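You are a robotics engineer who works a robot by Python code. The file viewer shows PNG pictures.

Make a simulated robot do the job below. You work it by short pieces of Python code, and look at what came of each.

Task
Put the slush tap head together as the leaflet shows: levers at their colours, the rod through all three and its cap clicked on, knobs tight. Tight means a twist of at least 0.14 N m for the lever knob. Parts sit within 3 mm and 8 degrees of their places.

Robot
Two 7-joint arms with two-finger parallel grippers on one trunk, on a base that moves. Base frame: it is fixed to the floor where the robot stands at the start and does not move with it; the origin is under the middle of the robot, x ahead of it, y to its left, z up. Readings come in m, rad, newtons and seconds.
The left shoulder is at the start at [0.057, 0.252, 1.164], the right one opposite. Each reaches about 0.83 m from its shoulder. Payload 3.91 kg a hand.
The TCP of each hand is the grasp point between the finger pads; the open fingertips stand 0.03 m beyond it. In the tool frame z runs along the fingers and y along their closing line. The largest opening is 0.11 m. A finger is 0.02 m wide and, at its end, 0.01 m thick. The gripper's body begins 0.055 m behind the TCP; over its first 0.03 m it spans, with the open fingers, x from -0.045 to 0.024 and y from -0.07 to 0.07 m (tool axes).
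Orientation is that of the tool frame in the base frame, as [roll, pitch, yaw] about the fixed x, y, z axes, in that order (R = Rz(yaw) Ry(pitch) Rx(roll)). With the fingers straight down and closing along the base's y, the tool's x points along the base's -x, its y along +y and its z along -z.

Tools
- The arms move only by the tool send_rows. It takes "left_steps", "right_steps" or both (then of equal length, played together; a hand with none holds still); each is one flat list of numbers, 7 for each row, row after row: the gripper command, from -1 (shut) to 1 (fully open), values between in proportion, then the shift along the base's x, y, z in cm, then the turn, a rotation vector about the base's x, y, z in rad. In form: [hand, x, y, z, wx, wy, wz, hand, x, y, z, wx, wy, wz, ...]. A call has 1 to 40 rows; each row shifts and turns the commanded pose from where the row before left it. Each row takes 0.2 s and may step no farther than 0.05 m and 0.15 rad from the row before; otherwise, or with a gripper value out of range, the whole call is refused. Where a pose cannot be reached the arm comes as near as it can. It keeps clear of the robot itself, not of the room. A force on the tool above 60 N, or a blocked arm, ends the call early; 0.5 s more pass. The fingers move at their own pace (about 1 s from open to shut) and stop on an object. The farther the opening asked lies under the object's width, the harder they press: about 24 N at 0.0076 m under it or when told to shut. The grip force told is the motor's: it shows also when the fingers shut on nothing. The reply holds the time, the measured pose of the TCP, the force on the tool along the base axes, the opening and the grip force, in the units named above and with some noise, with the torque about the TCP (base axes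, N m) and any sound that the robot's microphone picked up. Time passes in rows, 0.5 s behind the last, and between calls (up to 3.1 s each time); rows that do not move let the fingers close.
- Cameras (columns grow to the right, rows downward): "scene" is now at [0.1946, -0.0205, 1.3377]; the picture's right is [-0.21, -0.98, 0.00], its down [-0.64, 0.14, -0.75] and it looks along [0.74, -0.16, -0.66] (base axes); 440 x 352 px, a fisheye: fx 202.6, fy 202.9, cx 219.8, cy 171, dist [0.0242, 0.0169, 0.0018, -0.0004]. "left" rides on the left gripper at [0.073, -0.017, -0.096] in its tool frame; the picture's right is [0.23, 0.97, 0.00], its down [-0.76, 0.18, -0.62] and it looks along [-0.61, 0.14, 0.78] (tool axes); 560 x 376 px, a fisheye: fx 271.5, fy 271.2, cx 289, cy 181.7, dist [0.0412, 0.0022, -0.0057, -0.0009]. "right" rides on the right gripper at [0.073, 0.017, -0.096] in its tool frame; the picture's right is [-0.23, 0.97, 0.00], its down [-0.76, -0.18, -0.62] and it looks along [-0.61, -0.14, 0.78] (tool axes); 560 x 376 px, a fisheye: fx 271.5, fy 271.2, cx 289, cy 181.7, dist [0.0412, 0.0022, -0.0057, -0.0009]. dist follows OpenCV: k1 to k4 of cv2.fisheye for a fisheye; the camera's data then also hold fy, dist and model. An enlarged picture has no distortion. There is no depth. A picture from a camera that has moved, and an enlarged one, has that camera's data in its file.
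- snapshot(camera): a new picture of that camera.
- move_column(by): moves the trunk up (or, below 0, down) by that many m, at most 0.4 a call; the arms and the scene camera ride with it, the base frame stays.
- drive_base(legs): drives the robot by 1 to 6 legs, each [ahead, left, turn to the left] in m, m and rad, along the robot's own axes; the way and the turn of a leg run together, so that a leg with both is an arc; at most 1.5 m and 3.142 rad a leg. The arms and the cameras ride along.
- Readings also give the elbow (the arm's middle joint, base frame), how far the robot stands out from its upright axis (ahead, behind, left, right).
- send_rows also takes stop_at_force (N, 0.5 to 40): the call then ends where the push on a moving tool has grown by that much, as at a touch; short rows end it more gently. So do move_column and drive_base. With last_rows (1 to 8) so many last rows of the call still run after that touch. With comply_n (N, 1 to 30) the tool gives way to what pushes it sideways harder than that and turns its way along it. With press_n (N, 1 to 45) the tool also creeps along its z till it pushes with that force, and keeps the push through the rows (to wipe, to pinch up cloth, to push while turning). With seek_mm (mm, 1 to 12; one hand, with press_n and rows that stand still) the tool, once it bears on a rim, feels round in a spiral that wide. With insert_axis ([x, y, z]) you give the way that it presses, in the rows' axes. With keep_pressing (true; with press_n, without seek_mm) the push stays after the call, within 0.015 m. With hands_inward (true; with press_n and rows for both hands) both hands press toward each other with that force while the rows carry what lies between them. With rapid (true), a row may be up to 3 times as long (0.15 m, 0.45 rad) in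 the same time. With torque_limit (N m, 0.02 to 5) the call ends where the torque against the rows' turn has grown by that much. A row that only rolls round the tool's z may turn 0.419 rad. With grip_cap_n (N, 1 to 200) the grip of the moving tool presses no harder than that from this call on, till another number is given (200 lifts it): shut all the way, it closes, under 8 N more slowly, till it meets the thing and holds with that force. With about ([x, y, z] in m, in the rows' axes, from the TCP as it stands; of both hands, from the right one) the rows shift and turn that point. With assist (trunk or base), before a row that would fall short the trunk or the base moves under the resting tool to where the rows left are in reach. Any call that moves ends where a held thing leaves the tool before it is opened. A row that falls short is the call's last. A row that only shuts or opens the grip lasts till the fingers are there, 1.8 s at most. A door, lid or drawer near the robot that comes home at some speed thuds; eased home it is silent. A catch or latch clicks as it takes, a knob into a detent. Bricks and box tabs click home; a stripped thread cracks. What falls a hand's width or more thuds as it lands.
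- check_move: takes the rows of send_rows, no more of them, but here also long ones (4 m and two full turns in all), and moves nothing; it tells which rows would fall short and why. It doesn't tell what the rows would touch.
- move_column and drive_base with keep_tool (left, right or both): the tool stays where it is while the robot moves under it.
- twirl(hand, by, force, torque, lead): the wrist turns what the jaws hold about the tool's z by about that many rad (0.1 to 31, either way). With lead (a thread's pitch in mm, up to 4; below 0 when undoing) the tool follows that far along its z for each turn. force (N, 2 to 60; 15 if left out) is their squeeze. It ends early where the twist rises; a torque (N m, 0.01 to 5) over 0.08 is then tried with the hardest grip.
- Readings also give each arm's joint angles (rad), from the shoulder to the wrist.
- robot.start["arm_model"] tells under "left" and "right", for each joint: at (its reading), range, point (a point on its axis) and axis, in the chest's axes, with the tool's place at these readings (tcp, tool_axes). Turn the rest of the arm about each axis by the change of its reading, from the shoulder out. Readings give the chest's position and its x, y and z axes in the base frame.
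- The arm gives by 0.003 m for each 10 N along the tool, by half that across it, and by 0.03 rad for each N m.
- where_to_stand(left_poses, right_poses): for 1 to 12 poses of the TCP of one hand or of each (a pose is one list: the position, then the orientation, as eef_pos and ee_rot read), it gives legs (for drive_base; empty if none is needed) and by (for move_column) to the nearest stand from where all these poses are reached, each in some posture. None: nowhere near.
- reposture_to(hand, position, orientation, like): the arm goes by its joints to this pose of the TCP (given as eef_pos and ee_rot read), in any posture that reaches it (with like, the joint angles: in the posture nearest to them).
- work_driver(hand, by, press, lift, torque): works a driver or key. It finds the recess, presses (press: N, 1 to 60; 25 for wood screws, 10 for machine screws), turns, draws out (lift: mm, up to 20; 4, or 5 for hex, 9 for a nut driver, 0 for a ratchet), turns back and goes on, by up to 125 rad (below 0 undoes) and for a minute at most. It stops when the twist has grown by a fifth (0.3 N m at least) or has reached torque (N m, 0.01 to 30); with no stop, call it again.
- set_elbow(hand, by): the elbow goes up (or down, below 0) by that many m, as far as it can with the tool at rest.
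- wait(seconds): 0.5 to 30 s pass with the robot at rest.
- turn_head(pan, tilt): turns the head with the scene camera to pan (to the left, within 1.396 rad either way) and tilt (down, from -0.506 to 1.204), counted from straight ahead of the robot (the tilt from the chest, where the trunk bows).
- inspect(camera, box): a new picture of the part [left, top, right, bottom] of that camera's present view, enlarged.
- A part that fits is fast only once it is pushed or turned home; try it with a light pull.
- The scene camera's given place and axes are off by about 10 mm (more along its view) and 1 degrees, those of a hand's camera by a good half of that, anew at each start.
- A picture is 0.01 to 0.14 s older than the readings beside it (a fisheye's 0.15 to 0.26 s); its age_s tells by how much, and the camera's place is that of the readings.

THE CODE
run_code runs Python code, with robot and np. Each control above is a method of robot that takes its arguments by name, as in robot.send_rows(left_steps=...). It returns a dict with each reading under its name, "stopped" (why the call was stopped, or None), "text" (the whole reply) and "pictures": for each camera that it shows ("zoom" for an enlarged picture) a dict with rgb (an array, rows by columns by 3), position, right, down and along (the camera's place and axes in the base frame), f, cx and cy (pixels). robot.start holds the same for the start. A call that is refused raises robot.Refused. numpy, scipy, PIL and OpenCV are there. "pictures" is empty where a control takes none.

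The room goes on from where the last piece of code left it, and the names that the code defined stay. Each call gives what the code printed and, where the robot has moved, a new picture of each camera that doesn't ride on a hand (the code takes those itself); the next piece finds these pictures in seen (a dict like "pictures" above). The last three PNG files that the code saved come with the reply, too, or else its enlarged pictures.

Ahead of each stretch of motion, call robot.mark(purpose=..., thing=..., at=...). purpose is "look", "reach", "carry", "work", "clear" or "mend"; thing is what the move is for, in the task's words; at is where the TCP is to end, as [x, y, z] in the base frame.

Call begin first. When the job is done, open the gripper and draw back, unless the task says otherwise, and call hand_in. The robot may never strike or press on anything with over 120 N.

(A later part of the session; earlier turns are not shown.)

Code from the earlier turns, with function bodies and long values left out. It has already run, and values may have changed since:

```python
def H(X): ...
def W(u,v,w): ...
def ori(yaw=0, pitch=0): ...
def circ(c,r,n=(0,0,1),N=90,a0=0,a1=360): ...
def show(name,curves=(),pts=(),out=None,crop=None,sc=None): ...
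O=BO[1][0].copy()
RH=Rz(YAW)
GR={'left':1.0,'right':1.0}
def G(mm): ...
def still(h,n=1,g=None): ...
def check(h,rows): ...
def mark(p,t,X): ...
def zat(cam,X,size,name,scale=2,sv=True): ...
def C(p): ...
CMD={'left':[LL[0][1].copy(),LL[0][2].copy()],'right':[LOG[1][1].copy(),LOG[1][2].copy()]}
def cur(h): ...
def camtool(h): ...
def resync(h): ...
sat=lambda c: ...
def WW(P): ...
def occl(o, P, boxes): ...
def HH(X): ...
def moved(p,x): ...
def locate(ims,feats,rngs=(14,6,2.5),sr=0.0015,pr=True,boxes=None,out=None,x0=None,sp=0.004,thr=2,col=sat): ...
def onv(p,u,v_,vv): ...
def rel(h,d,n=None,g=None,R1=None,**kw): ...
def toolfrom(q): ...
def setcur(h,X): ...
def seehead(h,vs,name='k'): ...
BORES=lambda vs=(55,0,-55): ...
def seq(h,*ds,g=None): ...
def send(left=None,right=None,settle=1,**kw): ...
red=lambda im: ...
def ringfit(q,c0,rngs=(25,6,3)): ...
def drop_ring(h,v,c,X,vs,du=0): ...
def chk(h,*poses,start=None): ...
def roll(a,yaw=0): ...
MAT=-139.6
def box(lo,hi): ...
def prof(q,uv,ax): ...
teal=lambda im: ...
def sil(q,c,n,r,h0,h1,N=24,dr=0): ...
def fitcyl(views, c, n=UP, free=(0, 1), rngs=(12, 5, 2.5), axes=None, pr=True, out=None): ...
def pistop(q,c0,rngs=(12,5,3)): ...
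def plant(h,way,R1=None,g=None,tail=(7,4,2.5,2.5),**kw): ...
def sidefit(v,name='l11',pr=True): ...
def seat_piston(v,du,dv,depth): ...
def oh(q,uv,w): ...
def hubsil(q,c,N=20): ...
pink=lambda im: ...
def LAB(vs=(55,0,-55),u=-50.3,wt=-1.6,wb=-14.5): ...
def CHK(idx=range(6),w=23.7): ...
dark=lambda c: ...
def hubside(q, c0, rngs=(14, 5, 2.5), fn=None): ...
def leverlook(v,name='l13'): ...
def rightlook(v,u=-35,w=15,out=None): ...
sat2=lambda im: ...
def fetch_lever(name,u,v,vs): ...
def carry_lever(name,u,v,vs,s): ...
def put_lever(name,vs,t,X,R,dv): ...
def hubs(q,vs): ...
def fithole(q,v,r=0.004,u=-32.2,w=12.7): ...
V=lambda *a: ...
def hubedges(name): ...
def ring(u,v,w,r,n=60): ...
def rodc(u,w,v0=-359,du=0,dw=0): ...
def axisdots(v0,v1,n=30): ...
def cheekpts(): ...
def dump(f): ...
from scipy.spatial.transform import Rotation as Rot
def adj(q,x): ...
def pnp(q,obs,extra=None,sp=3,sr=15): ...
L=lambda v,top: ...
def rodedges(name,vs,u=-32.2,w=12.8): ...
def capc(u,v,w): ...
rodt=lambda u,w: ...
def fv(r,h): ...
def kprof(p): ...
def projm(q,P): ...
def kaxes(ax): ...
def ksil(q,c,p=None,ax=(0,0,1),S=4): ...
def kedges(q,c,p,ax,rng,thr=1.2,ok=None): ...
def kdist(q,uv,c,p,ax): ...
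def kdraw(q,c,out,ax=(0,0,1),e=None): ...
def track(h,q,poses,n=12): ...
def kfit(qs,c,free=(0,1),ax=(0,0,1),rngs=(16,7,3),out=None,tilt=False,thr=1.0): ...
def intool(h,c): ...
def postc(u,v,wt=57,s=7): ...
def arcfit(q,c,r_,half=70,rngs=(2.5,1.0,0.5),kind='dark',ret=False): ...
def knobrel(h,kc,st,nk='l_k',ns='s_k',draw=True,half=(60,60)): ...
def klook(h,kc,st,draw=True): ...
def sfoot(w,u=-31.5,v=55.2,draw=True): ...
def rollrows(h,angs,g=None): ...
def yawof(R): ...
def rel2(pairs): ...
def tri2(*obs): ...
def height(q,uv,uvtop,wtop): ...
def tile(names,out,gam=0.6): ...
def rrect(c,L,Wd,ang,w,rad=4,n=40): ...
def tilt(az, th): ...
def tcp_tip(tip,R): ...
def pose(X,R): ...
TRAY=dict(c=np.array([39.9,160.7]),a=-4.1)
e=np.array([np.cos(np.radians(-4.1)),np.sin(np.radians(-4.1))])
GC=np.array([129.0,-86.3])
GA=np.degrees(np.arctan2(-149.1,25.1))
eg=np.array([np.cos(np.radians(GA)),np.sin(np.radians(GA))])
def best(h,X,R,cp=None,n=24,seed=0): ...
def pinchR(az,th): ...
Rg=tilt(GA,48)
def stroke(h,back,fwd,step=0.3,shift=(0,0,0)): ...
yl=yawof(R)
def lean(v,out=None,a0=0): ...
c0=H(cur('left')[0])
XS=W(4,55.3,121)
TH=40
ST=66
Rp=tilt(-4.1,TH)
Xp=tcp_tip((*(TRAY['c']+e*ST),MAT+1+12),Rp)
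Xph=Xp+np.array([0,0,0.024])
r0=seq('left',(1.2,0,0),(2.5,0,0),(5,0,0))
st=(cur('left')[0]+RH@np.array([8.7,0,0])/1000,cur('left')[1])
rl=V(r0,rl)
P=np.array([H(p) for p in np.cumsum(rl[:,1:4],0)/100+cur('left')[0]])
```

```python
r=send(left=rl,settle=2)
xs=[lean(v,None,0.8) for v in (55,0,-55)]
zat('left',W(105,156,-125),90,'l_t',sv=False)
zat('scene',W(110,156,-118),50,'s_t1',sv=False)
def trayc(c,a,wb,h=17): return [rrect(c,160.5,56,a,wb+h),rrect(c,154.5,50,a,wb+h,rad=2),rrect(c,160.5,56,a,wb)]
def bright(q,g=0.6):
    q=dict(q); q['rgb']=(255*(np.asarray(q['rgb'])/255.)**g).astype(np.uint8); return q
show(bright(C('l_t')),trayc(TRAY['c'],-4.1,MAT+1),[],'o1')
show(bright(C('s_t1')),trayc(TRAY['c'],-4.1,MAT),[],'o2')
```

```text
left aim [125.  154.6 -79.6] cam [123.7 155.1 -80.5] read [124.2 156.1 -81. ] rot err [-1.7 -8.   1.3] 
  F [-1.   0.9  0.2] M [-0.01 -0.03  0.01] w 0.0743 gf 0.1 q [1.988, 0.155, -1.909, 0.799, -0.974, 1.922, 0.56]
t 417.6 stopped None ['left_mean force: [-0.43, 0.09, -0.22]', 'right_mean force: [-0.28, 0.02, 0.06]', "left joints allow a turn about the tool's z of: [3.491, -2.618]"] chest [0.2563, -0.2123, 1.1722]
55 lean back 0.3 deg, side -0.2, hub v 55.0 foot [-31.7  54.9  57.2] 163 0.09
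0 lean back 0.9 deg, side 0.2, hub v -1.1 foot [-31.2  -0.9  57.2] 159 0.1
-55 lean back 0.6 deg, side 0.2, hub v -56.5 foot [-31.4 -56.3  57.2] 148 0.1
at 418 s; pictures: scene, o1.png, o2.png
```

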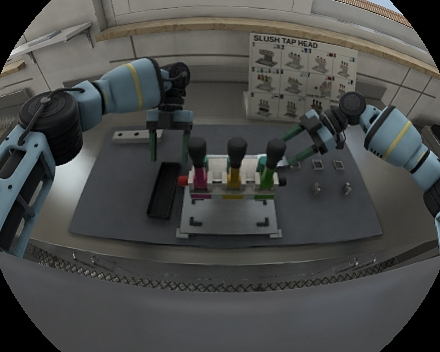

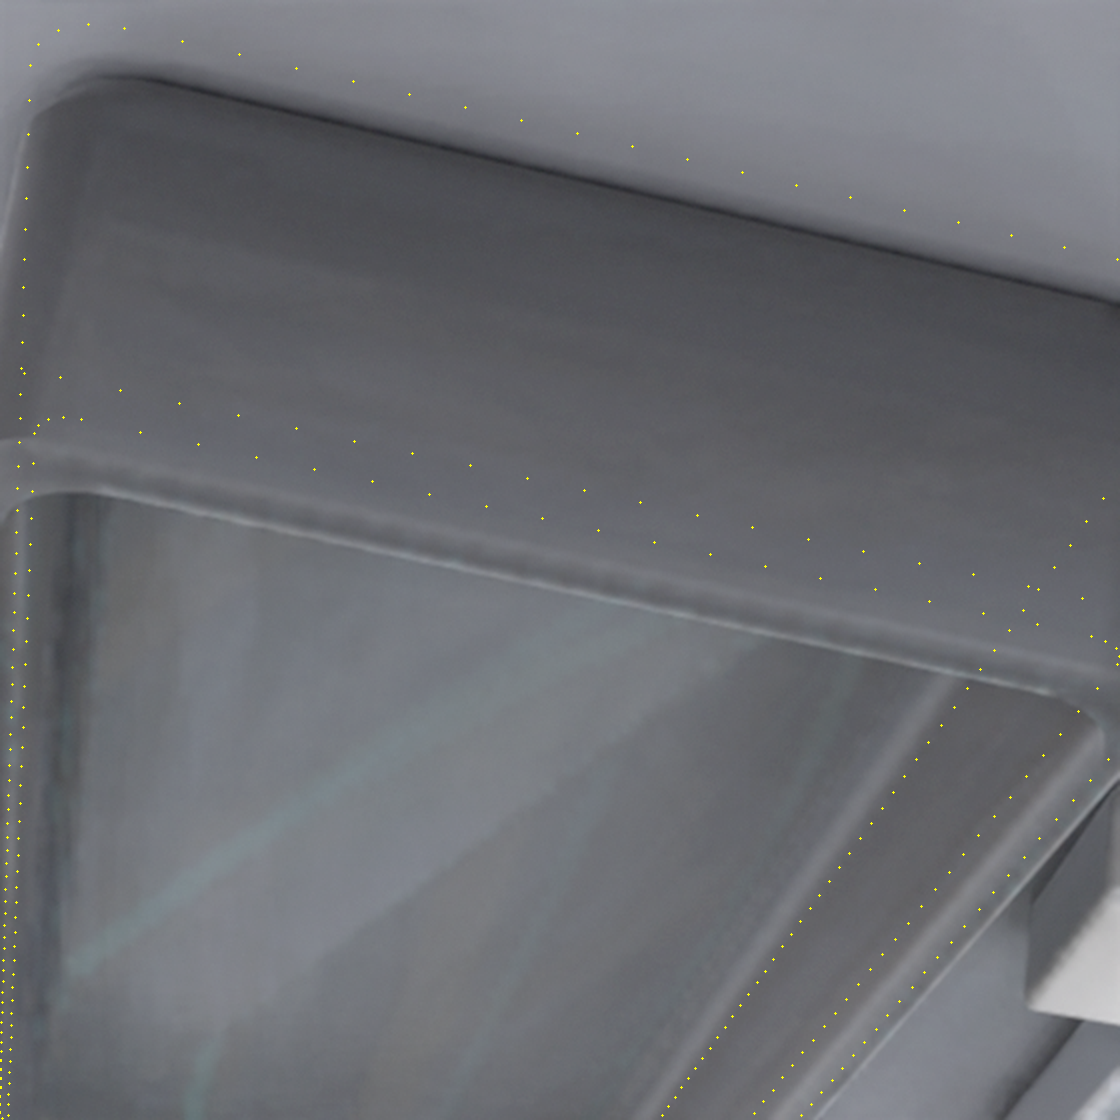

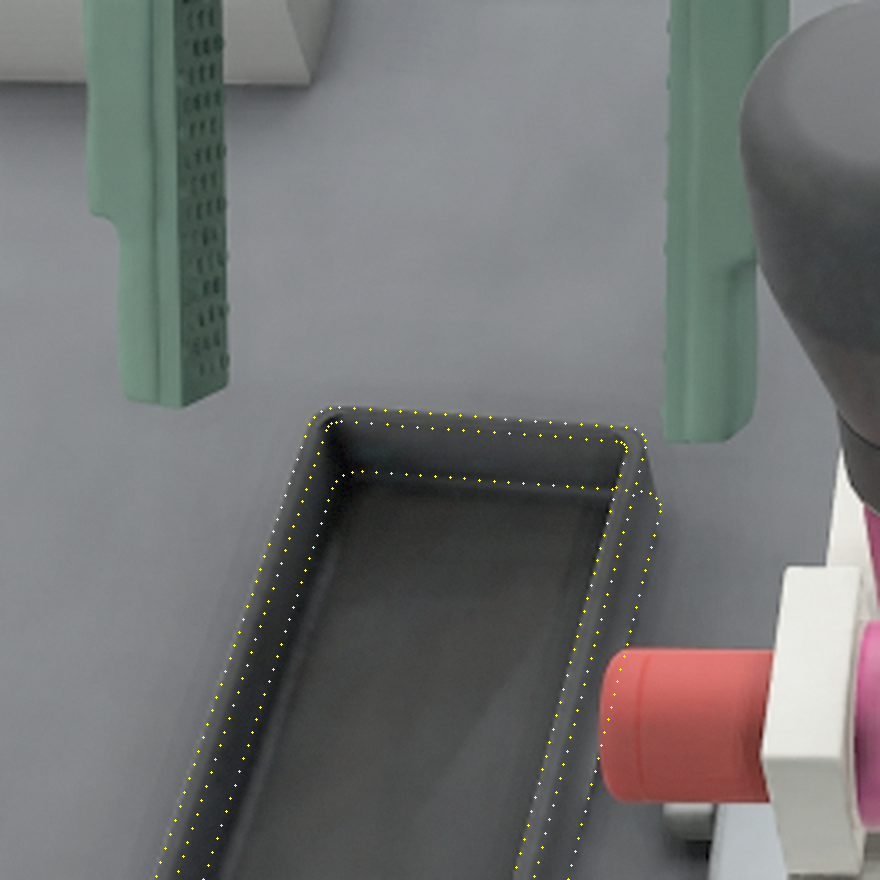

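```python
zat('left',W(85,157,-128),150,'l_t',sv=False)
show(bright(C('l_t')),trayc(TRAY['c']+[-2.5,0],-4.1,MAT+2,18),[],'o1')
zat('right',W(137,-135,-128),150,'r_g',sv=False)
def gratec(c,a,wt,L=151.5,Wd=48):
    a_=np.radians(a); e1=np.array([np.cos(a_),np.sin(a_)]); e2=np.array([-e1[1],e1[0]]); c=np.array(c); out=[rrect(c,L,Wd,a,wt,rad=0.01)]
    for s in (-1,1):
        for t_ in (-1,1):
            p=c+e1*s*L/2+e2*t_*Wd/2; out.append(np.array([W(p[0],p[1],wt-k) for k in np.linspace(0,15,8)]))
    for k in range(-3,4): out.append(circ(W(*(c+e1*k*19.9),wt),0.005,N=20))
    return out
show(bright(C('r_g'),0.8),gratec(GC,GA,-123.3),[],'o2')
```

```text
at 418 s; pictures: o1.png, o2.png
```

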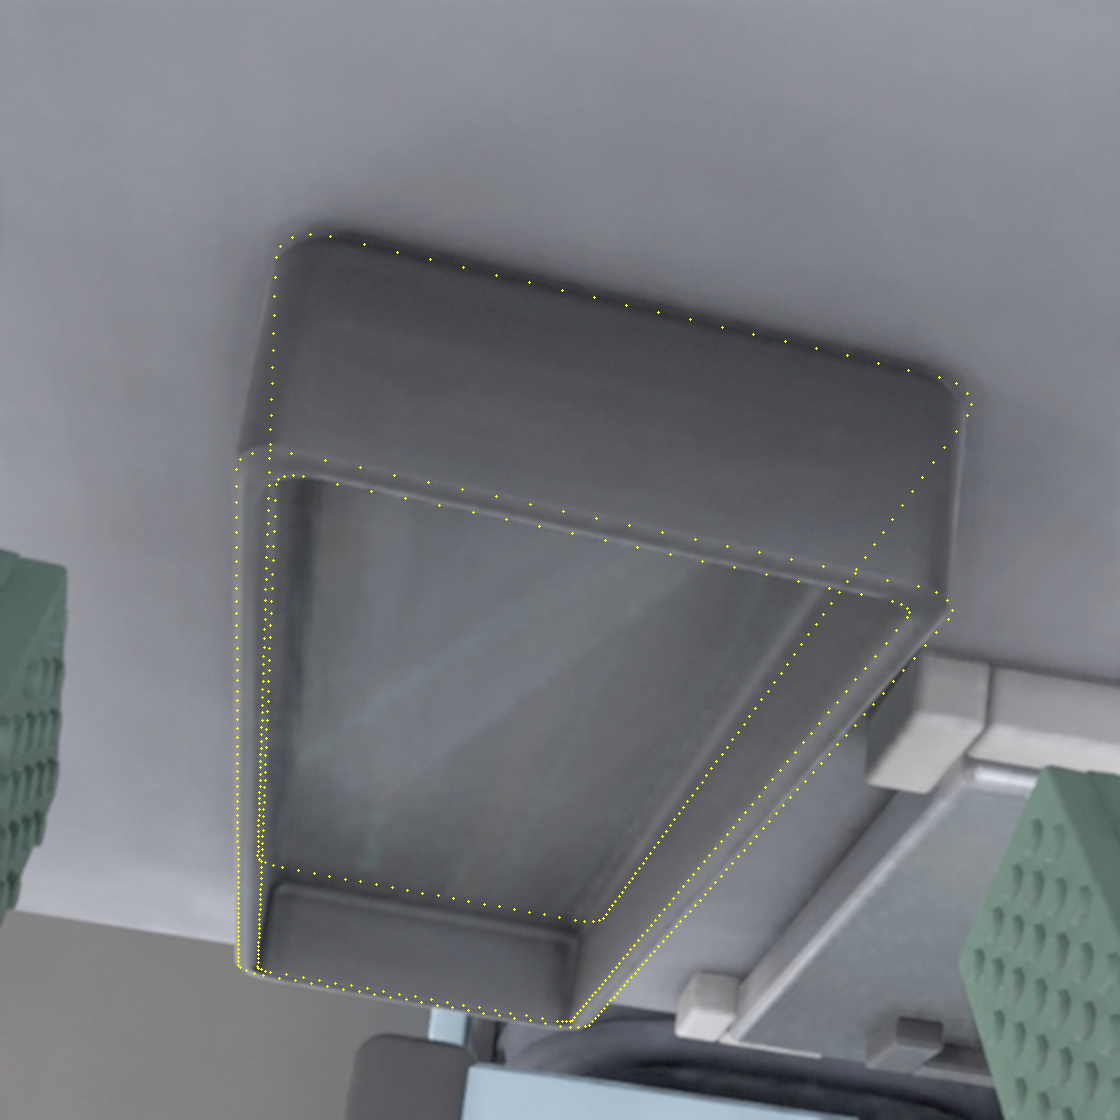

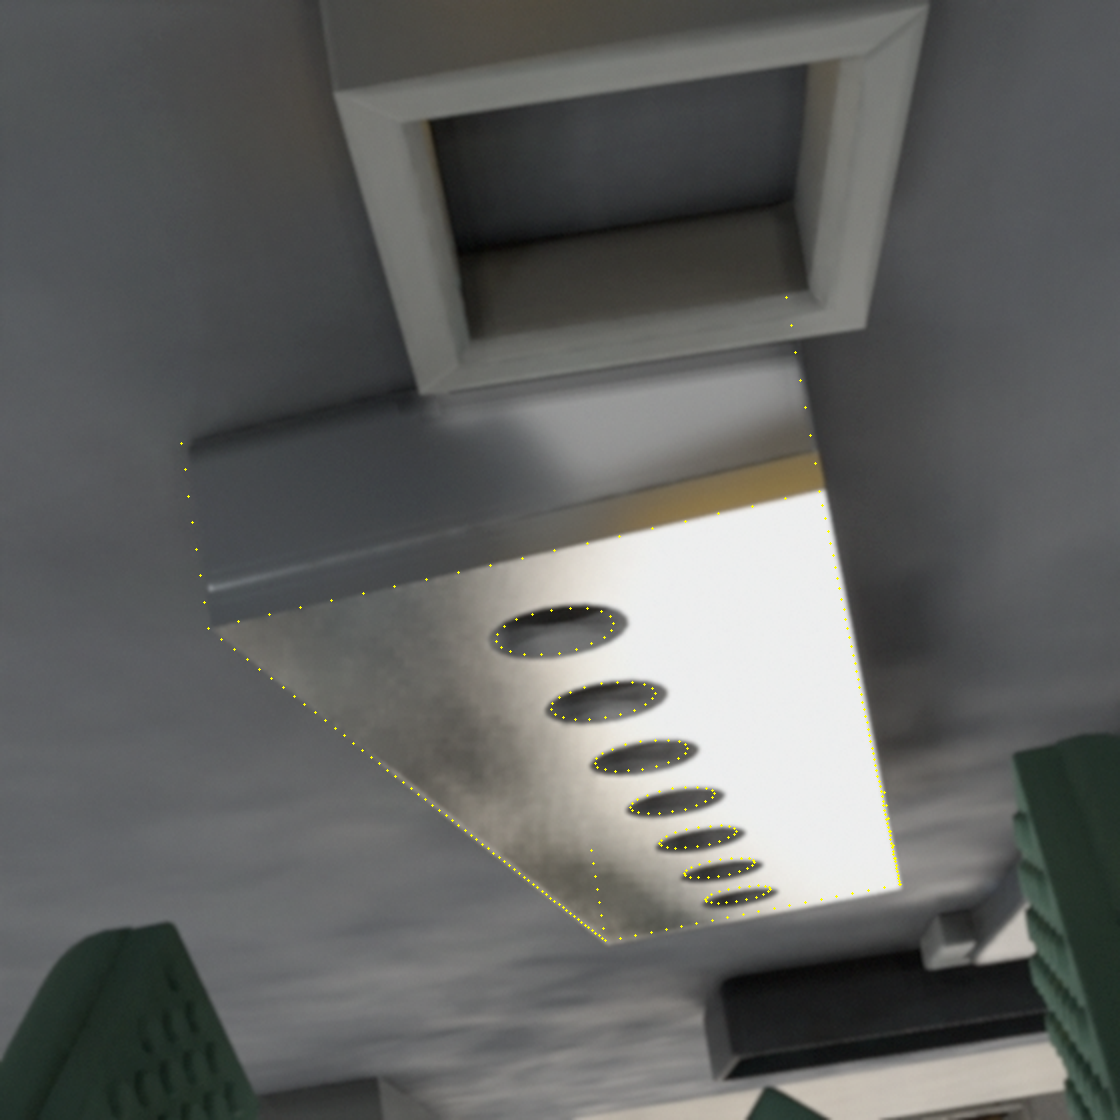

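```python
TRAYL=dict(c=np.array([37.4,160.8]),a=-4.1,wb=MAT+2)
Xp=tcp_tip((*(TRAYL['c']+e*ST),TRAYL['wb']+12),Rp)
Xg=tcp_tip((*(GC+eg*63),-123.3),Rg)
dl=Xp-camtool('left')[0]; dr=Xg-camtool('right')[0]
print(RH.T@dl*1000,RH.T@dr*1000)
mark('reach','drip tray',Xp)
r=send(left=plant('left',[cur('left')[0]+dl+RH@[0.0004,0,0.0002]],g=G(68)),right=plant('right',[cur('right')[0]+dr+RH@[-0.0002,0.0004,0]],g=G(60)),settle=2)
zat('left',W(85,157,-128),150,'l_t',sv=False)
show(bright(C('l_t')),trayc(TRAYL['c'],-4.1,TRAYL['wb'],18),[],'o1')
zat('right',W(137,-135,-128),150,'r_g',sv=False)
show(bright(C('r_g'),0.8),gratec(GC,GA,-123.3),[],'o2')
zat('scene',W(110,156,-118),50,'s_t1',sv=False); zat('scene',W(135,-160,-118),50,'s_g',sv=False); tile(['s_t1','s_g'],'o3',0.75)
```

```text
[ -1.1854  -0.4213 -22.1227] [  0.8978  -1.1814 -27.3526]
left aim [ 124.2  154.2 -101.5] cam [ 124.1  154.4 -100.9] read [ 124.8  154.4 -102.3] rot err [-1.2 -7.6  3.3] 
  F [0.1 1.2 0.8] M [-0.01 -0.02  0.03] w 0.0684 gf 0.1 q [1.95, 0.134, -1.918, 0.756, -0.993, 1.902, 0.534]
right aim [ 143.9 -171.2 -102.8] cam [ 142.6 -168.9 -104.3] read [ 143.1 -171.3 -104. ] rot err [3.2 2.9 0.4] 
  F [-0.2 -0.1 -0.1] M [ 0.02 -0.04  0.  ] w 0.0601 gf 0.2 q [1.607, 0.787, -1.319, 1.363, 2.136, -1.229, -1.363]
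t 419.1 stopped None ['left_mean force: [0.14, -0.14, -0.33]', 'right_mean force: [-0.38, 0.16, 0.15]', "left joints allow a turn about the tool's z of: [3.491, -2.618]", "right joints allow a turn about the tool's z of: [4.712, -1.745]"] chest [0.2563, -0.2123, 1.1722]
at 419 s; pictures: scene, o1.png, o2.png, o3.png
```

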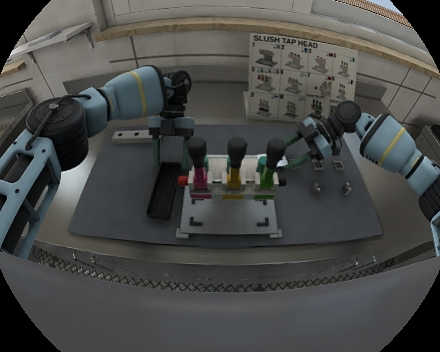

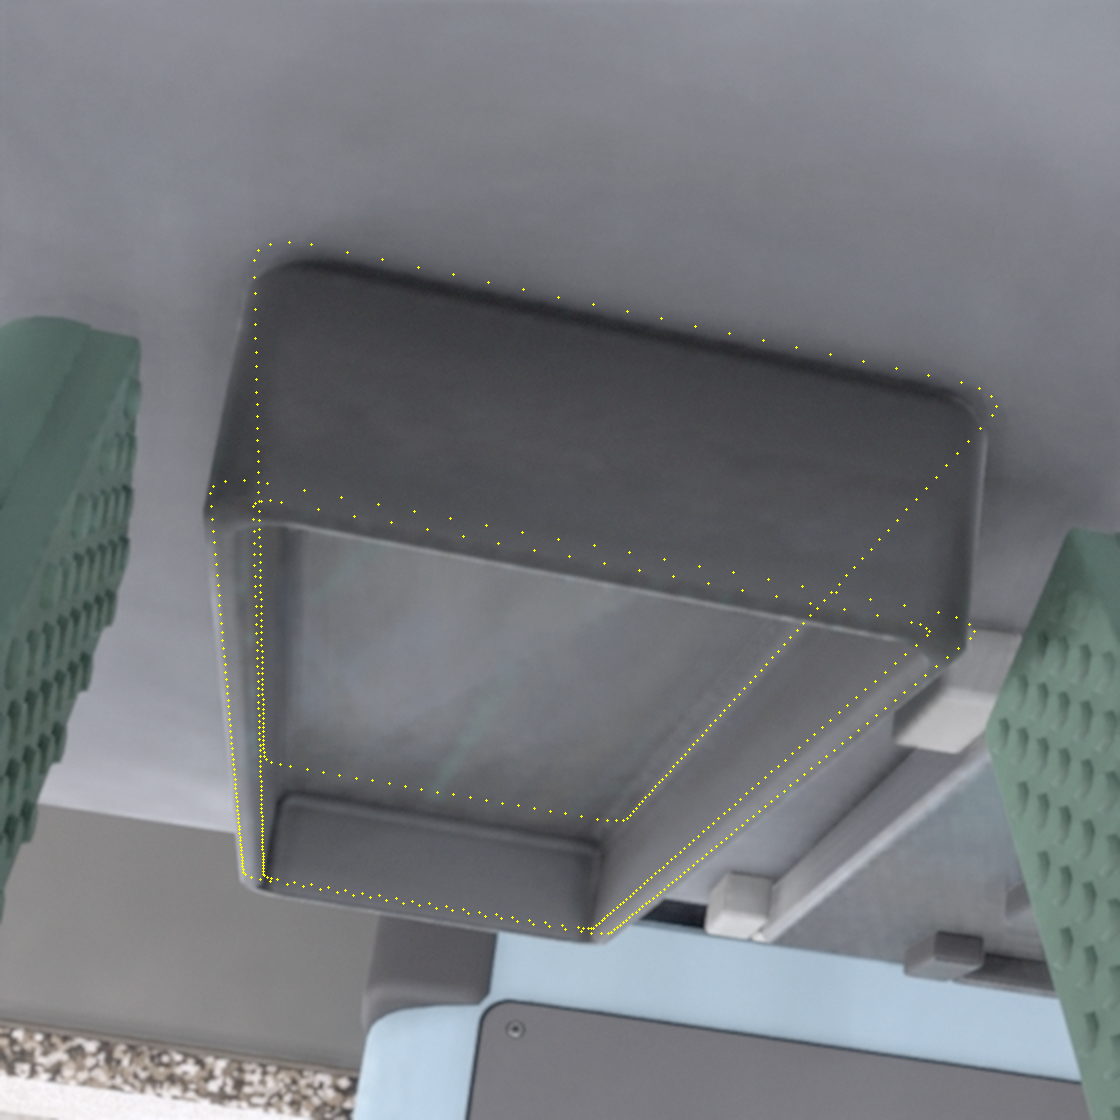

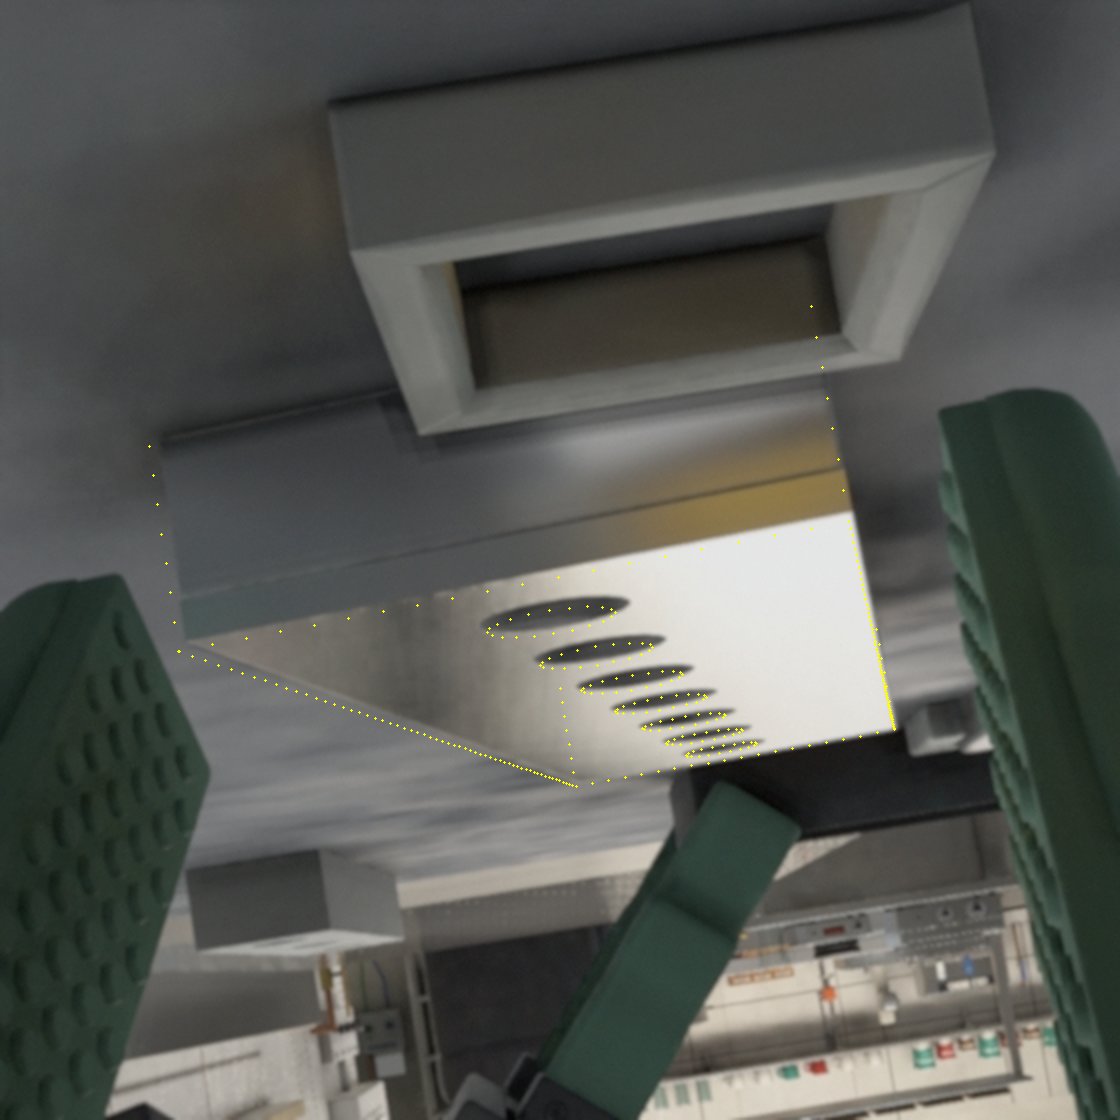

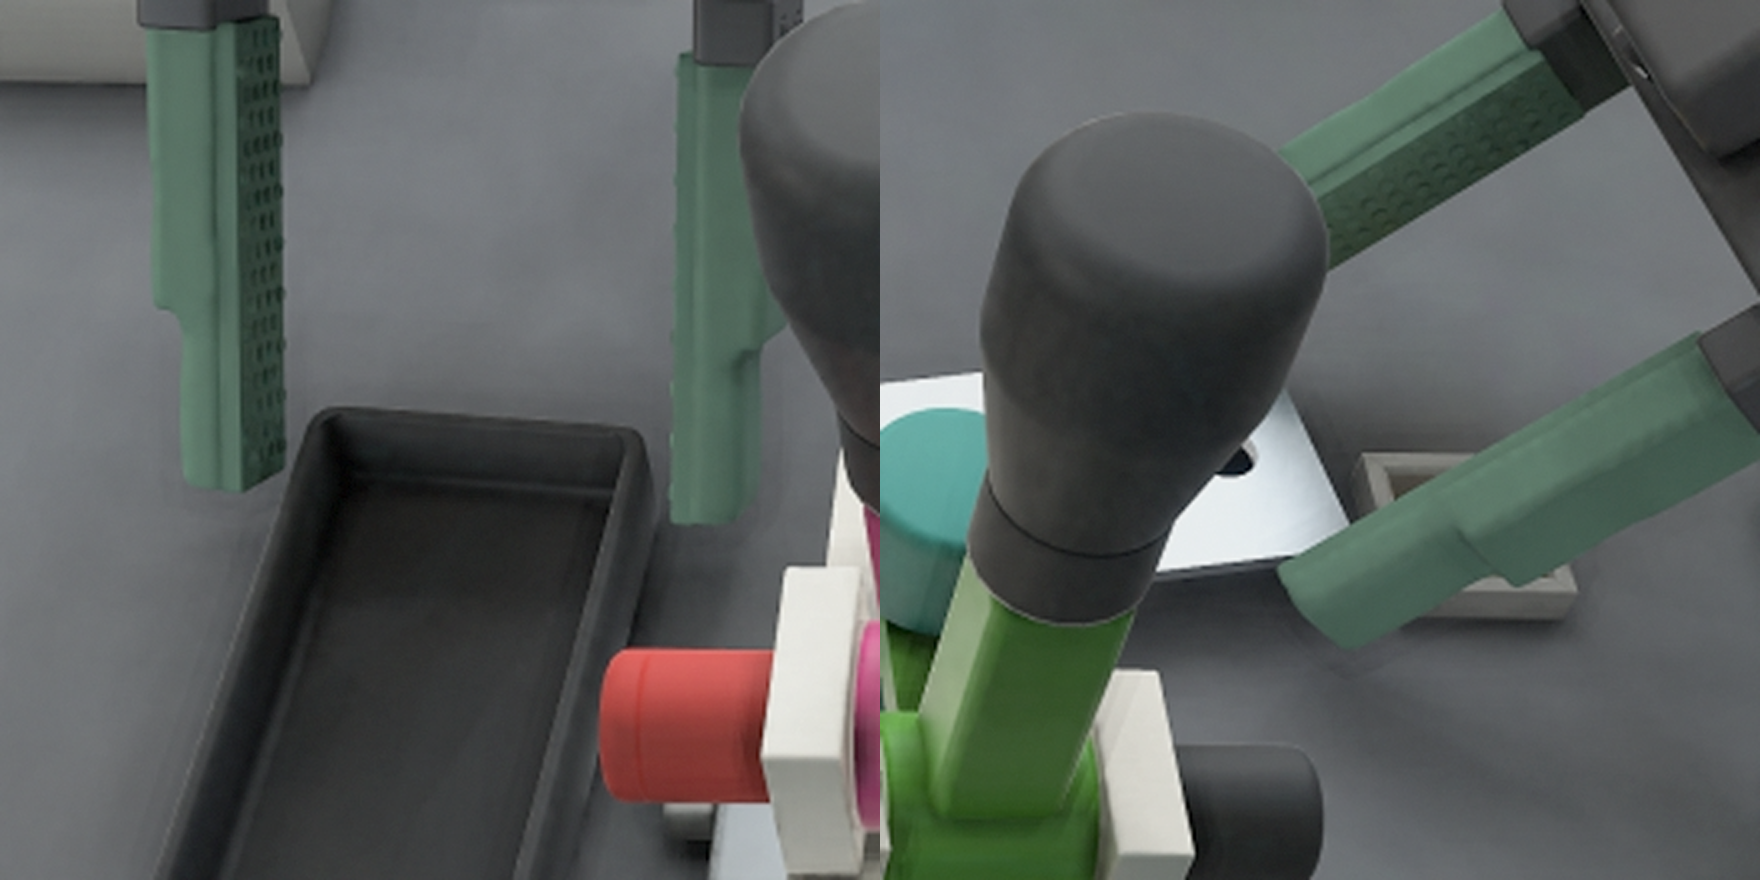

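```python
mark('reach','drip tray',cur('left')[0])
r=send(left=still('left',1,-1),right=still('right',1,-1),settle=2)
zat('left',W(85,157,-128),150,'l_t',sv=False)
TRAYL['wb']=MAT+3.5
show(bright(C('l_t')),trayc(TRAYL['c']+[0,0.3],-4.1,TRAYL['wb'],18),[],'o1')
zat('right',W(137,-135,-128),150,'r_g',sv=False)
show(bright(C('r_g'),0.8),gratec(GC+[-0.5,0],GA,-124.0),[],'o2')
# obstacle boxes in head frame (u0,u1,v0,v1,w0,w1)
OBS={'head':(-50.5,29.6,-74.6,74.6,-17,24),'head low':(-21,29.6,-74.6,74.6,-38,0),'noz':(-10,10,-66,66,-56,-38),'column':(29.6,42,-50,50,-132,0),
 'cap':(-40.5,-24,74,93,4.5,21),'rodhead':(-40.5,-24,-91.5,-74,4.5,21),'knobs':(-46,-17,-69,69,24,107),'pist':(-11,11,-66,66,0,31.5),'plate':(-82,75,-108,108,-140,-128),
 'rack':(213,249,205,375,-140,-117),'sup1':(27,53,-231,-219,-140,-109),'sup2':(27,53,-341,-329,-140,-109),'nests':(113,147,-362,-169,-140,-129.3),'mat':(-500,500,-600,600,-200,-139)}
def boxpts(lo,hi,step=5):
    ax=[np.linspace(a,b,max(2,int((b-a)/step)+1)) for a,b in zip(lo,hi)]; Gd=np.stack(np.meshgrid(*ax,indexing='ij'),-1).reshape(-1,3)
    m=np.zeros(len(Gd),bool)
    for i in range(3): m|=(Gd[:,i]==lo[i])|(Gd[:,i]==hi[i])
    return Gd[m]
def handpts(h,op):
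    sy=17 if h=='right' else -17; s=1 if h=='right' else -1
    al=np.array([-0.61,-0.14*s,0.78]); ri=np.array([-0.23*s,0.97,0]); dn=np.array([-0.76,-0.18*s,-0.62])
    cb=boxpts((-22,-22,-26),(22,22,3),7); cam=np.array([73,sy,-96])+cb[:,:1]*ri+cb[:,1:2]*dn+cb[:,2:]*al
    f=[boxpts((-10,op/2,8),(10,op/2+10,30),3),boxpts((-10,op/2,-55),(10,op/2+16,8))]; f+=[a*[1,-1,1] for a in f]
    return {'body':np.vstack([boxpts((-45,-60,-85),(24,60,-55)),boxpts((-48,-62,-135),(45,62,-85),8)]),'cam':cam,'fingers':np.vstack(f)}
def clear(h,rows,parts,skip=(),start=None,obs=None):
    X,R=cur(h) if start is None else start; X=X.copy(); R=R.copy(); res={}
    for i,row in enumerate(rows):
        for k in range(2):
            X=X+row[1:4]/200; R=Rot.from_rotvec(row[4:]/2).as_matrix()@R
            for pn,P in parts.items():
                Q=((X-O)*1000+P@R.T)@RH
                for on,b in (obs or OBS).items():
                    if (pn,on) in skip: continue
                    b=np.array(b,float); d=np.maximum(b[::2]-Q,Q-b[1::2]); dd=np.where((d<0).all(1),d.max(1),np.linalg.norm(np.maximum(d,0),axis=1)).min()
                    if dd<res.get((pn,on),(1e9,))[0]: res[(pn,on)]=(round(dd,1),i)
    print({k:v for k,v in res.items() if v[0]<22})
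X,R=camtool('left'); TC=R.T@(W(*(TRAYL['c']+[0,0.3]),TRAYL['wb'])-X)*1000
a_=np.radians(-4.1); TA=R.T@RH@np.array([[np.cos(a_),-np.sin(a_),0],[np.sin(a_),np.cos(a_),0],[0,0,1]])
print('tray bottom centre in tool',TC,np.round(TA,3))
trayp=TC+boxpts((-80.3,-28,0),(80.3,28,18),4)@TA.T
Rq=tilt(90,TH); Rq=RH@np.array([[0,-1,0],[1,0,0],[0,0,1.]])@TA.T
PLATE=-131.6
Xq=W(-18.9,0,PLATE+1.5)-Rq@TC/1000; print(H(Xq))
c0=H(cur('left')[0]); xq=H(Xq)
Rcmd=Rq@R.T@cur('left')[1]
rl=plant('left',[W(c0[0],c0[1],-78),W(85,195,-74),W(10,185,-74),W(xq[0],135,-76),W(xq[0],xq[1]+4,xq[2]+13),W(xq[0],xq[1],xq[2]+10)],R1=Rcmd,rspan=(0.08,0.72),rnd=0.03,rstep=0.10,tail=(4,3,2))
print(len(rl)); clear('left',rl,dict(handpts('left',56),tray=trayp),skip=[('tray','mat'),('fingers','mat')]); check('left',rl)
```

```text
left aim [ 124.2  154.2 -101.5] cam [ 124.1  154.2 -100.9] read [ 124.7  154.3 -102.2] rot err [-1.2 -7.7  3.6] 
  F [ 0.5  0.7 -0.4] M [0.   0.01 0.  ] w 0.0551 gf 23.7 q [1.95, 0.134, -1.918, 0.756, -0.993, 1.902, 0.534]
right aim [ 143.9 -171.2 -102.8] cam [ 142.6 -169.  -104.5] read [ 143.2 -171.4 -104.1] rot err [3.7 2.9 0.6] 
  F [-0.5 -0.2  0.1] M [ 0.02 -0.    0.01] w 0.0478 gf 24.1 q [1.606, 0.787, -1.319, 1.361, 2.136, -1.229, -1.365]
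t 420.3 stopped None ['left_mean force: [0.22, -0.1, 0.1]', 'right_mean force: [0.07, -0.19, 0.01]', "left joints allow a turn about the tool's z of: [3.491, -2.618]", "right joints allow a turn about the tool's z of: [4.712, -1.745]"] chest [0.2563, -0.2124, 1.1722]
tray bottom centre in tool [-44.6069  -0.9928  82.5547] [[ 0.771  0.002 -0.637]
 [ 0.004 -1.     0.001]
 [-0.637 -0.003 -0.771]]
[-18.2  87.  -94.9]
31
{('body', 'head'): (np.float64(13.3), 30), ('body', 'head low'): (np.float64(13.3), 30), ('body', 'cap'): (np.float64(8.2), 30), ('fingers', 'column'): (np.float64(14.0), 30), ('fingers', 'plate'): (np.float64(13.7), 30), ('tray', 'column'): (np.float64(9.9), 19), ('tray', 'plate'): (np.float64(7.9), 30)}
every row is in reach
at 420 s; pictures: scene, o1.png, o2.png
```

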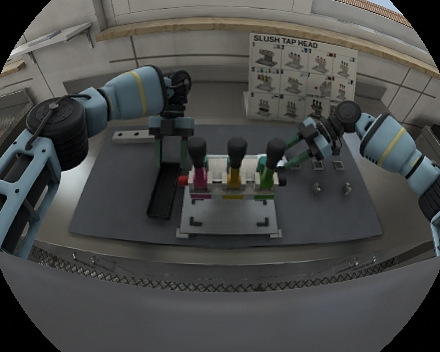

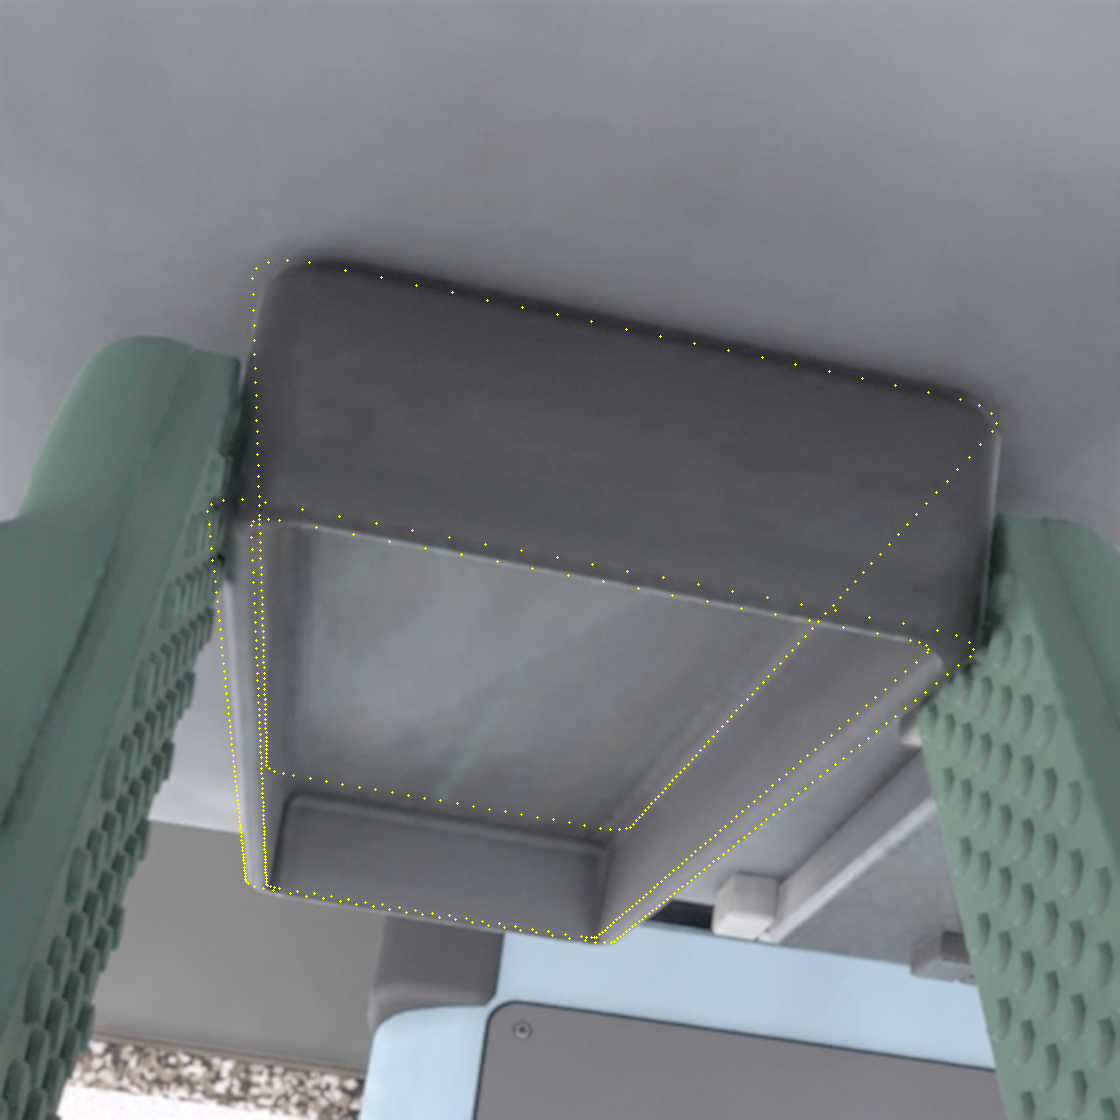

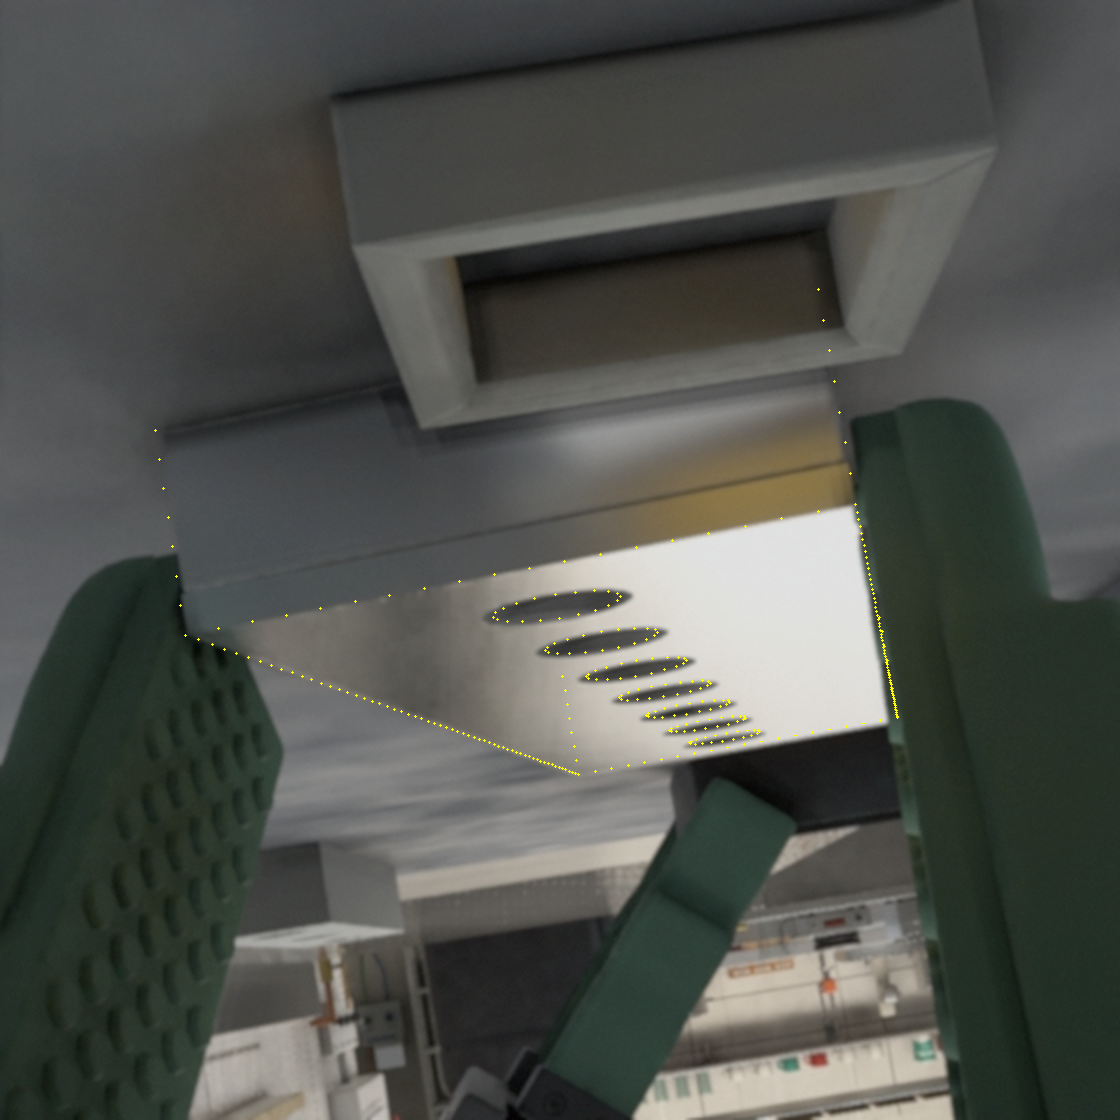

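```python
TC[1]=0.0
mark('carry','drip tray',W(-18.9,87,-87))
r=send(left=seq('left',(0,0,3),(-0.5,0.5,7),(-1.5,1.5,9),(-2.5,2.5,6)),settle=1)
def held(h,c,A):
    X,R=camtool(h); return H(X+R@c/1000),RH.T@R@A
def trayc3(c,M,h=18):
    out=[]
    for L,Wd,z,rad in ((160.5,56,h,4),(154.5,50,h,2),(160.5,56,0,4)):
        P=(rrect((0,0),L,Wd,0,z,rad)-O)@RH*1000; out.append(O+(c+P@M.T)@RH.T/1000)
    return out
c,M=held('left',TC,TA); print(c,M[:,0])
zat('left',W(*(c+M[:,0]*45+[0,0,9])),150,'l_t',sv=False)
show(bright(C('l_t')),trayc3(c,M),[],'o1')
```

```text
left aim [119.7 158.7 -76.5] cam [117.5 160.  -76.7] read [118.6 159.7 -77.7] rot err [-2.3 -7.7  1.8] 
  F [-0.1  0.1 -0.2] M [-0.01 -0.04  0.02] w 0.0551 gf 23.9 q [2.005, 0.18, -1.937, 0.852, -0.946, 1.899, 0.574]
t 421.5 stopped None ["left joints allow a turn about the tool's z of: [3.665, -2.618]"] chest [0.2548, -0.2117, 1.1732]
[  30.7  166.  -111.9] [ 0.9973 -0.0733  0.0001]
at 421 s; pictures: scene, o1.png
```

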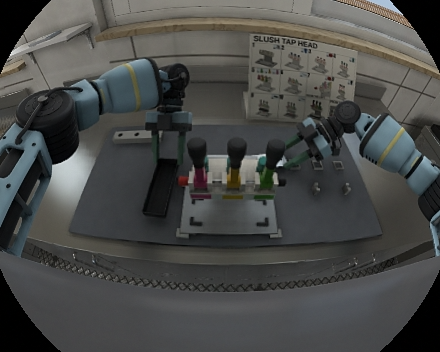

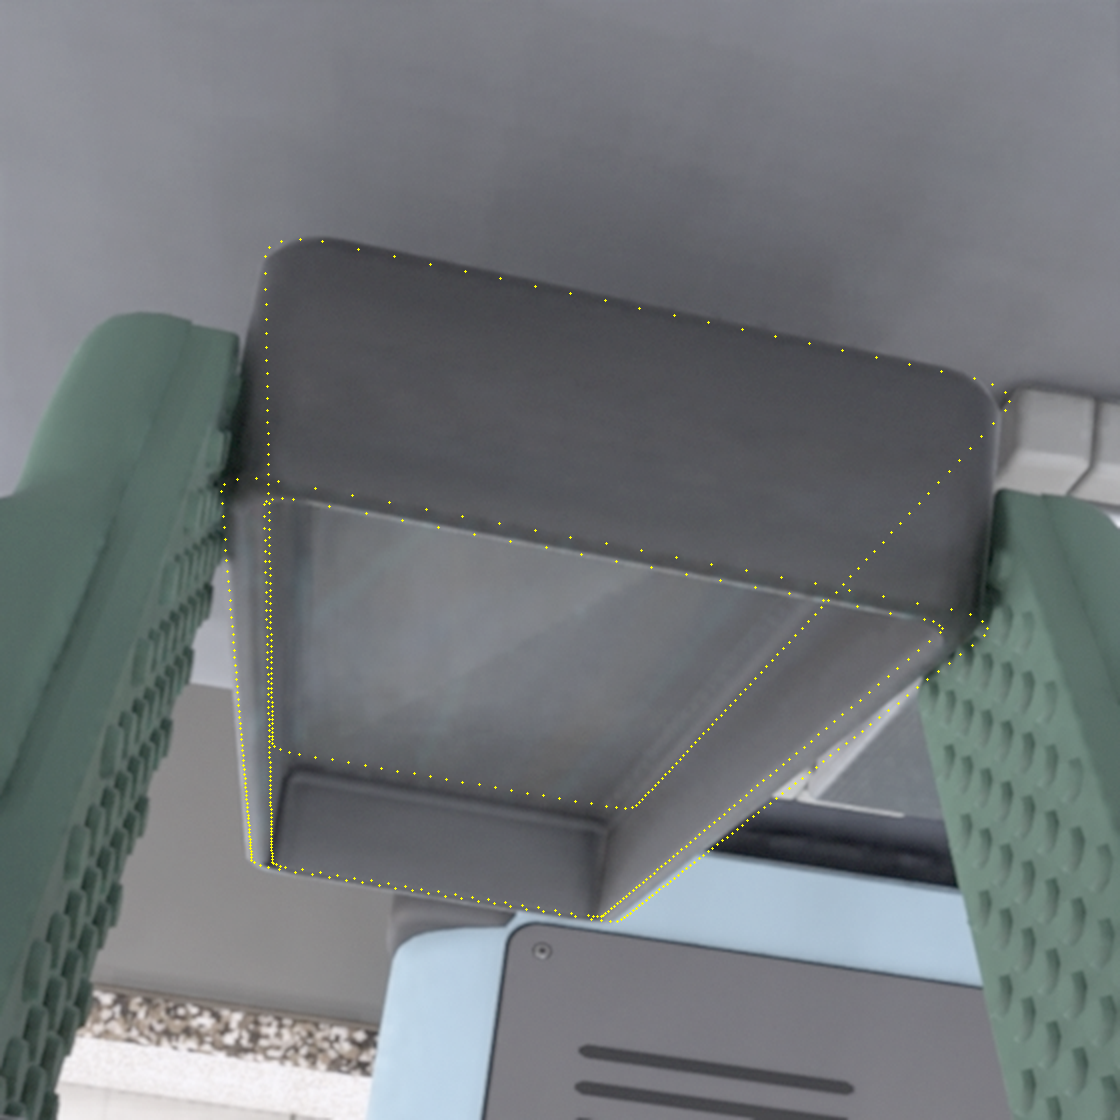

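```python
trayp=TC+boxpts((-80.3,-28,0),(80.3,28,18),4)@TA.T
X,R=camtool('left'); Rcmd=Rq@R.T@cur('left')[1]
Xq=W(-18.9,0,PLATE+1.5)-Rq@TC/1000; xq=H(Xq)
rl=plant('left',[W(85,198,-74),W(5,198,-74),W(xq[0],140,-77),W(xq[0],xq[1]+8,xq[2]+12),W(xq[0],xq[1]+1,xq[2]+8.5)],R1=Rcmd,rspan=(0.0,0.66),rnd=0.03,rstep=0.11,tail=(4,3,2))
print(len(rl),xq); clear('left',rl,dict(handpts('left',56),tray=trayp),skip=[('tray','mat'),('fingers','mat')]); check('left',rl)
print(track('left',np.array(r['left_joint angles']),[cur('left'),(W(45,198,-74),tilt(50,40)),(Xq,Rq)]))
```

```text
28 [-19.2  87.  -94.9]
{('body', 'head'): (np.float64(14.2), 27), ('body', 'head low'): (np.float64(14.3), 27), ('body', 'cap'): (np.float64(9.8), 27), ('fingers', 'column'): (np.float64(15.5), 27), ('fingers', 'plate'): (np.float64(12.2), 27), ('tray', 'column'): (np.float64(9.7), 15), ('tray', 'plate'): (np.float64(6.4), 27)}
every row is in reach
[([2.27, 0.71, -2.22, 1.64, -0.59, 1.16, 1.34], [np.float64(0.0), np.float64(0.3496)]), ([2.32, 0.67, -2.29, 2.18, -1.37, 0.34, 2.78], [np.float64(0.0001), np.float64(0.2171)])]
at 421 s; pictures: scene
```

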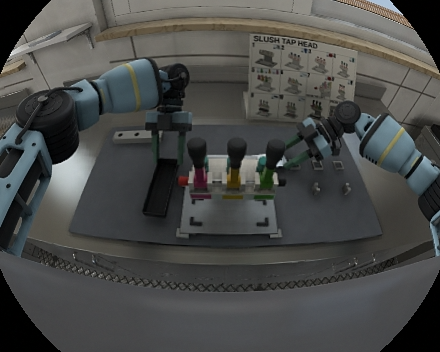

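```python
for rs in ((0.0,0.72),(0.05,0.76),(0.05,0.8),(0.1,0.8)):
    rl=plant('left',[W(80,198,-74),W(-8,198,-74),W(xq[0],150,-77),W(xq[0],xq[1]+8,xq[2]+12),W(xq[0],xq[1]+1,xq[2]+8.5)],R1=Rcmd,rspan=rs,rnd=0.03,rstep=0.11,tail=(4,3,2))
    print(rs,len(rl),end=' '); clear('left',rl,dict(tray=trayp),skip=[('tray','mat')])
```

```text
(0.0, 0.72) 26 {('tray', 'column'): (np.float64(19.0), 16), ('tray', 'plate'): (np.float64(6.4), 25)}
(0.05, 0.76) 27 {('tray', 'column'): (np.float64(19.2), 17), ('tray', 'plate'): (np.float64(6.4), 26)}
(0.05, 0.8) 25 {('tray', 'column'): (np.float64(20.4), 17), ('tray', 'plate'): (np.float64(6.4), 24)}
(0.1, 0.8) 27 {('tray', 'column'): (np.float64(20.1), 18), ('tray', 'plate'): (np.float64(6.4), 26)}
at 421 s; pictures: none, as the robot has not moved
```

```python
rl=plant('left',[W(80,198,-74),W(-8,198,-74),W(xq[0],150,-77),W(xq[0],xq[1]+8,xq[2]+12),W(xq[0],xq[1]+1,xq[2]+8.5)],R1=Rcmd,rspan=(0.05,0.8),rnd=0.03,rstep=0.11,tail=(4,3,2))
clear('left',rl,handpts('left',56),skip=[('fingers','mat')]); check('left',rl)
mark('carry','drip tray',W(xq[0],xq[1]+1,xq[2]+8.5))
r=send(left=rl,settle=3)
c,M=held('left',TC,TA); print(c,np.round(M,4))
def brk(w=PLATE,dv=0):
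    out=[]
    for su,u0 in ((-1,-48.2),(1,10.6)):
        for sv in (-1,1):
            v0=sv*82+dv
            pts=[(u0,sv*61.3+dv),(u0,v0),(u0-su*12.3,v0),(u0-su*12.3,v0+sv*7.7),(u0+su*7.7,v0+sv*7.7),(u0+su*7.7,sv*61.3+dv),(u0,sv*61.3+dv)]
            out.append(np.array([W(a[0]+(b[0]-a[0])*t,a[1]+(b[1]-a[1])*t,w+3) for a,b in zip(pts[:-1],pts[1:]) for t in np.linspace(0,1,8)]))
    return out
zat('left',W(-19,60,-120),190,'l_t',sv=False)
show(bright(C('l_t')),trayc3(c,M)+brk(PLATE+1.5),[],'o1')
zat('scene',W(-35,70,-122),40,'s_b1',sv=False); zat('scene',W(-35,-70,-122),40,'s_b2',sv=False)
show(bright(C('s_b1')),trayc3(c-[0,0.9,1.5],M)+brk(dv=-0.9),[],'o2')
show(bright(C('s_b2')),trayc3(c-[0,0.9,1.5],M)+brk(dv=-0.9),[],'o3')
```

```text
{('body', 'head'): (np.float64(14.2), 24), ('body', 'head low'): (np.float64(14.3), 24), ('body', 'cap'): (np.float64(9.8), 24), ('fingers', 'column'): (np.float64(15.5), 24), ('fingers', 'plate'): (np.float64(12.2), 24)}
every row is in reach
left aim [-19.2  88.  -86.4] cam [-20.5  88.6 -86.7] read [-19.5  88.8 -87. ] rot err [ 8.7 -0.5 -0.2] 
  F [-0.9 -0.4  0.2] M [-0.01 -0.05 -0.01] w 0.0551 gf 23.5 q [2.318, 0.703, -2.244, 2.192, -1.36, 0.386, 2.773]
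t 427.1 stopped None ['left_mean force: [-0.21, -0.37, 1.27]', 'right_mean force: [0.18, 0.0, 0.11]', "left joints allow a turn about the tool's z of: [5.76, -1.047]"] chest [0.2562, -0.2123, 1.1727]
[ -20.4    1.7 -122. ] [[ 0.002  -1.      0.0012]
 [ 1.      0.002  -0.0009]
 [ 0.0009  0.0012  1.    ]]
at 427 s; pictures: scene, o1.png, o2.png, o3.png
```

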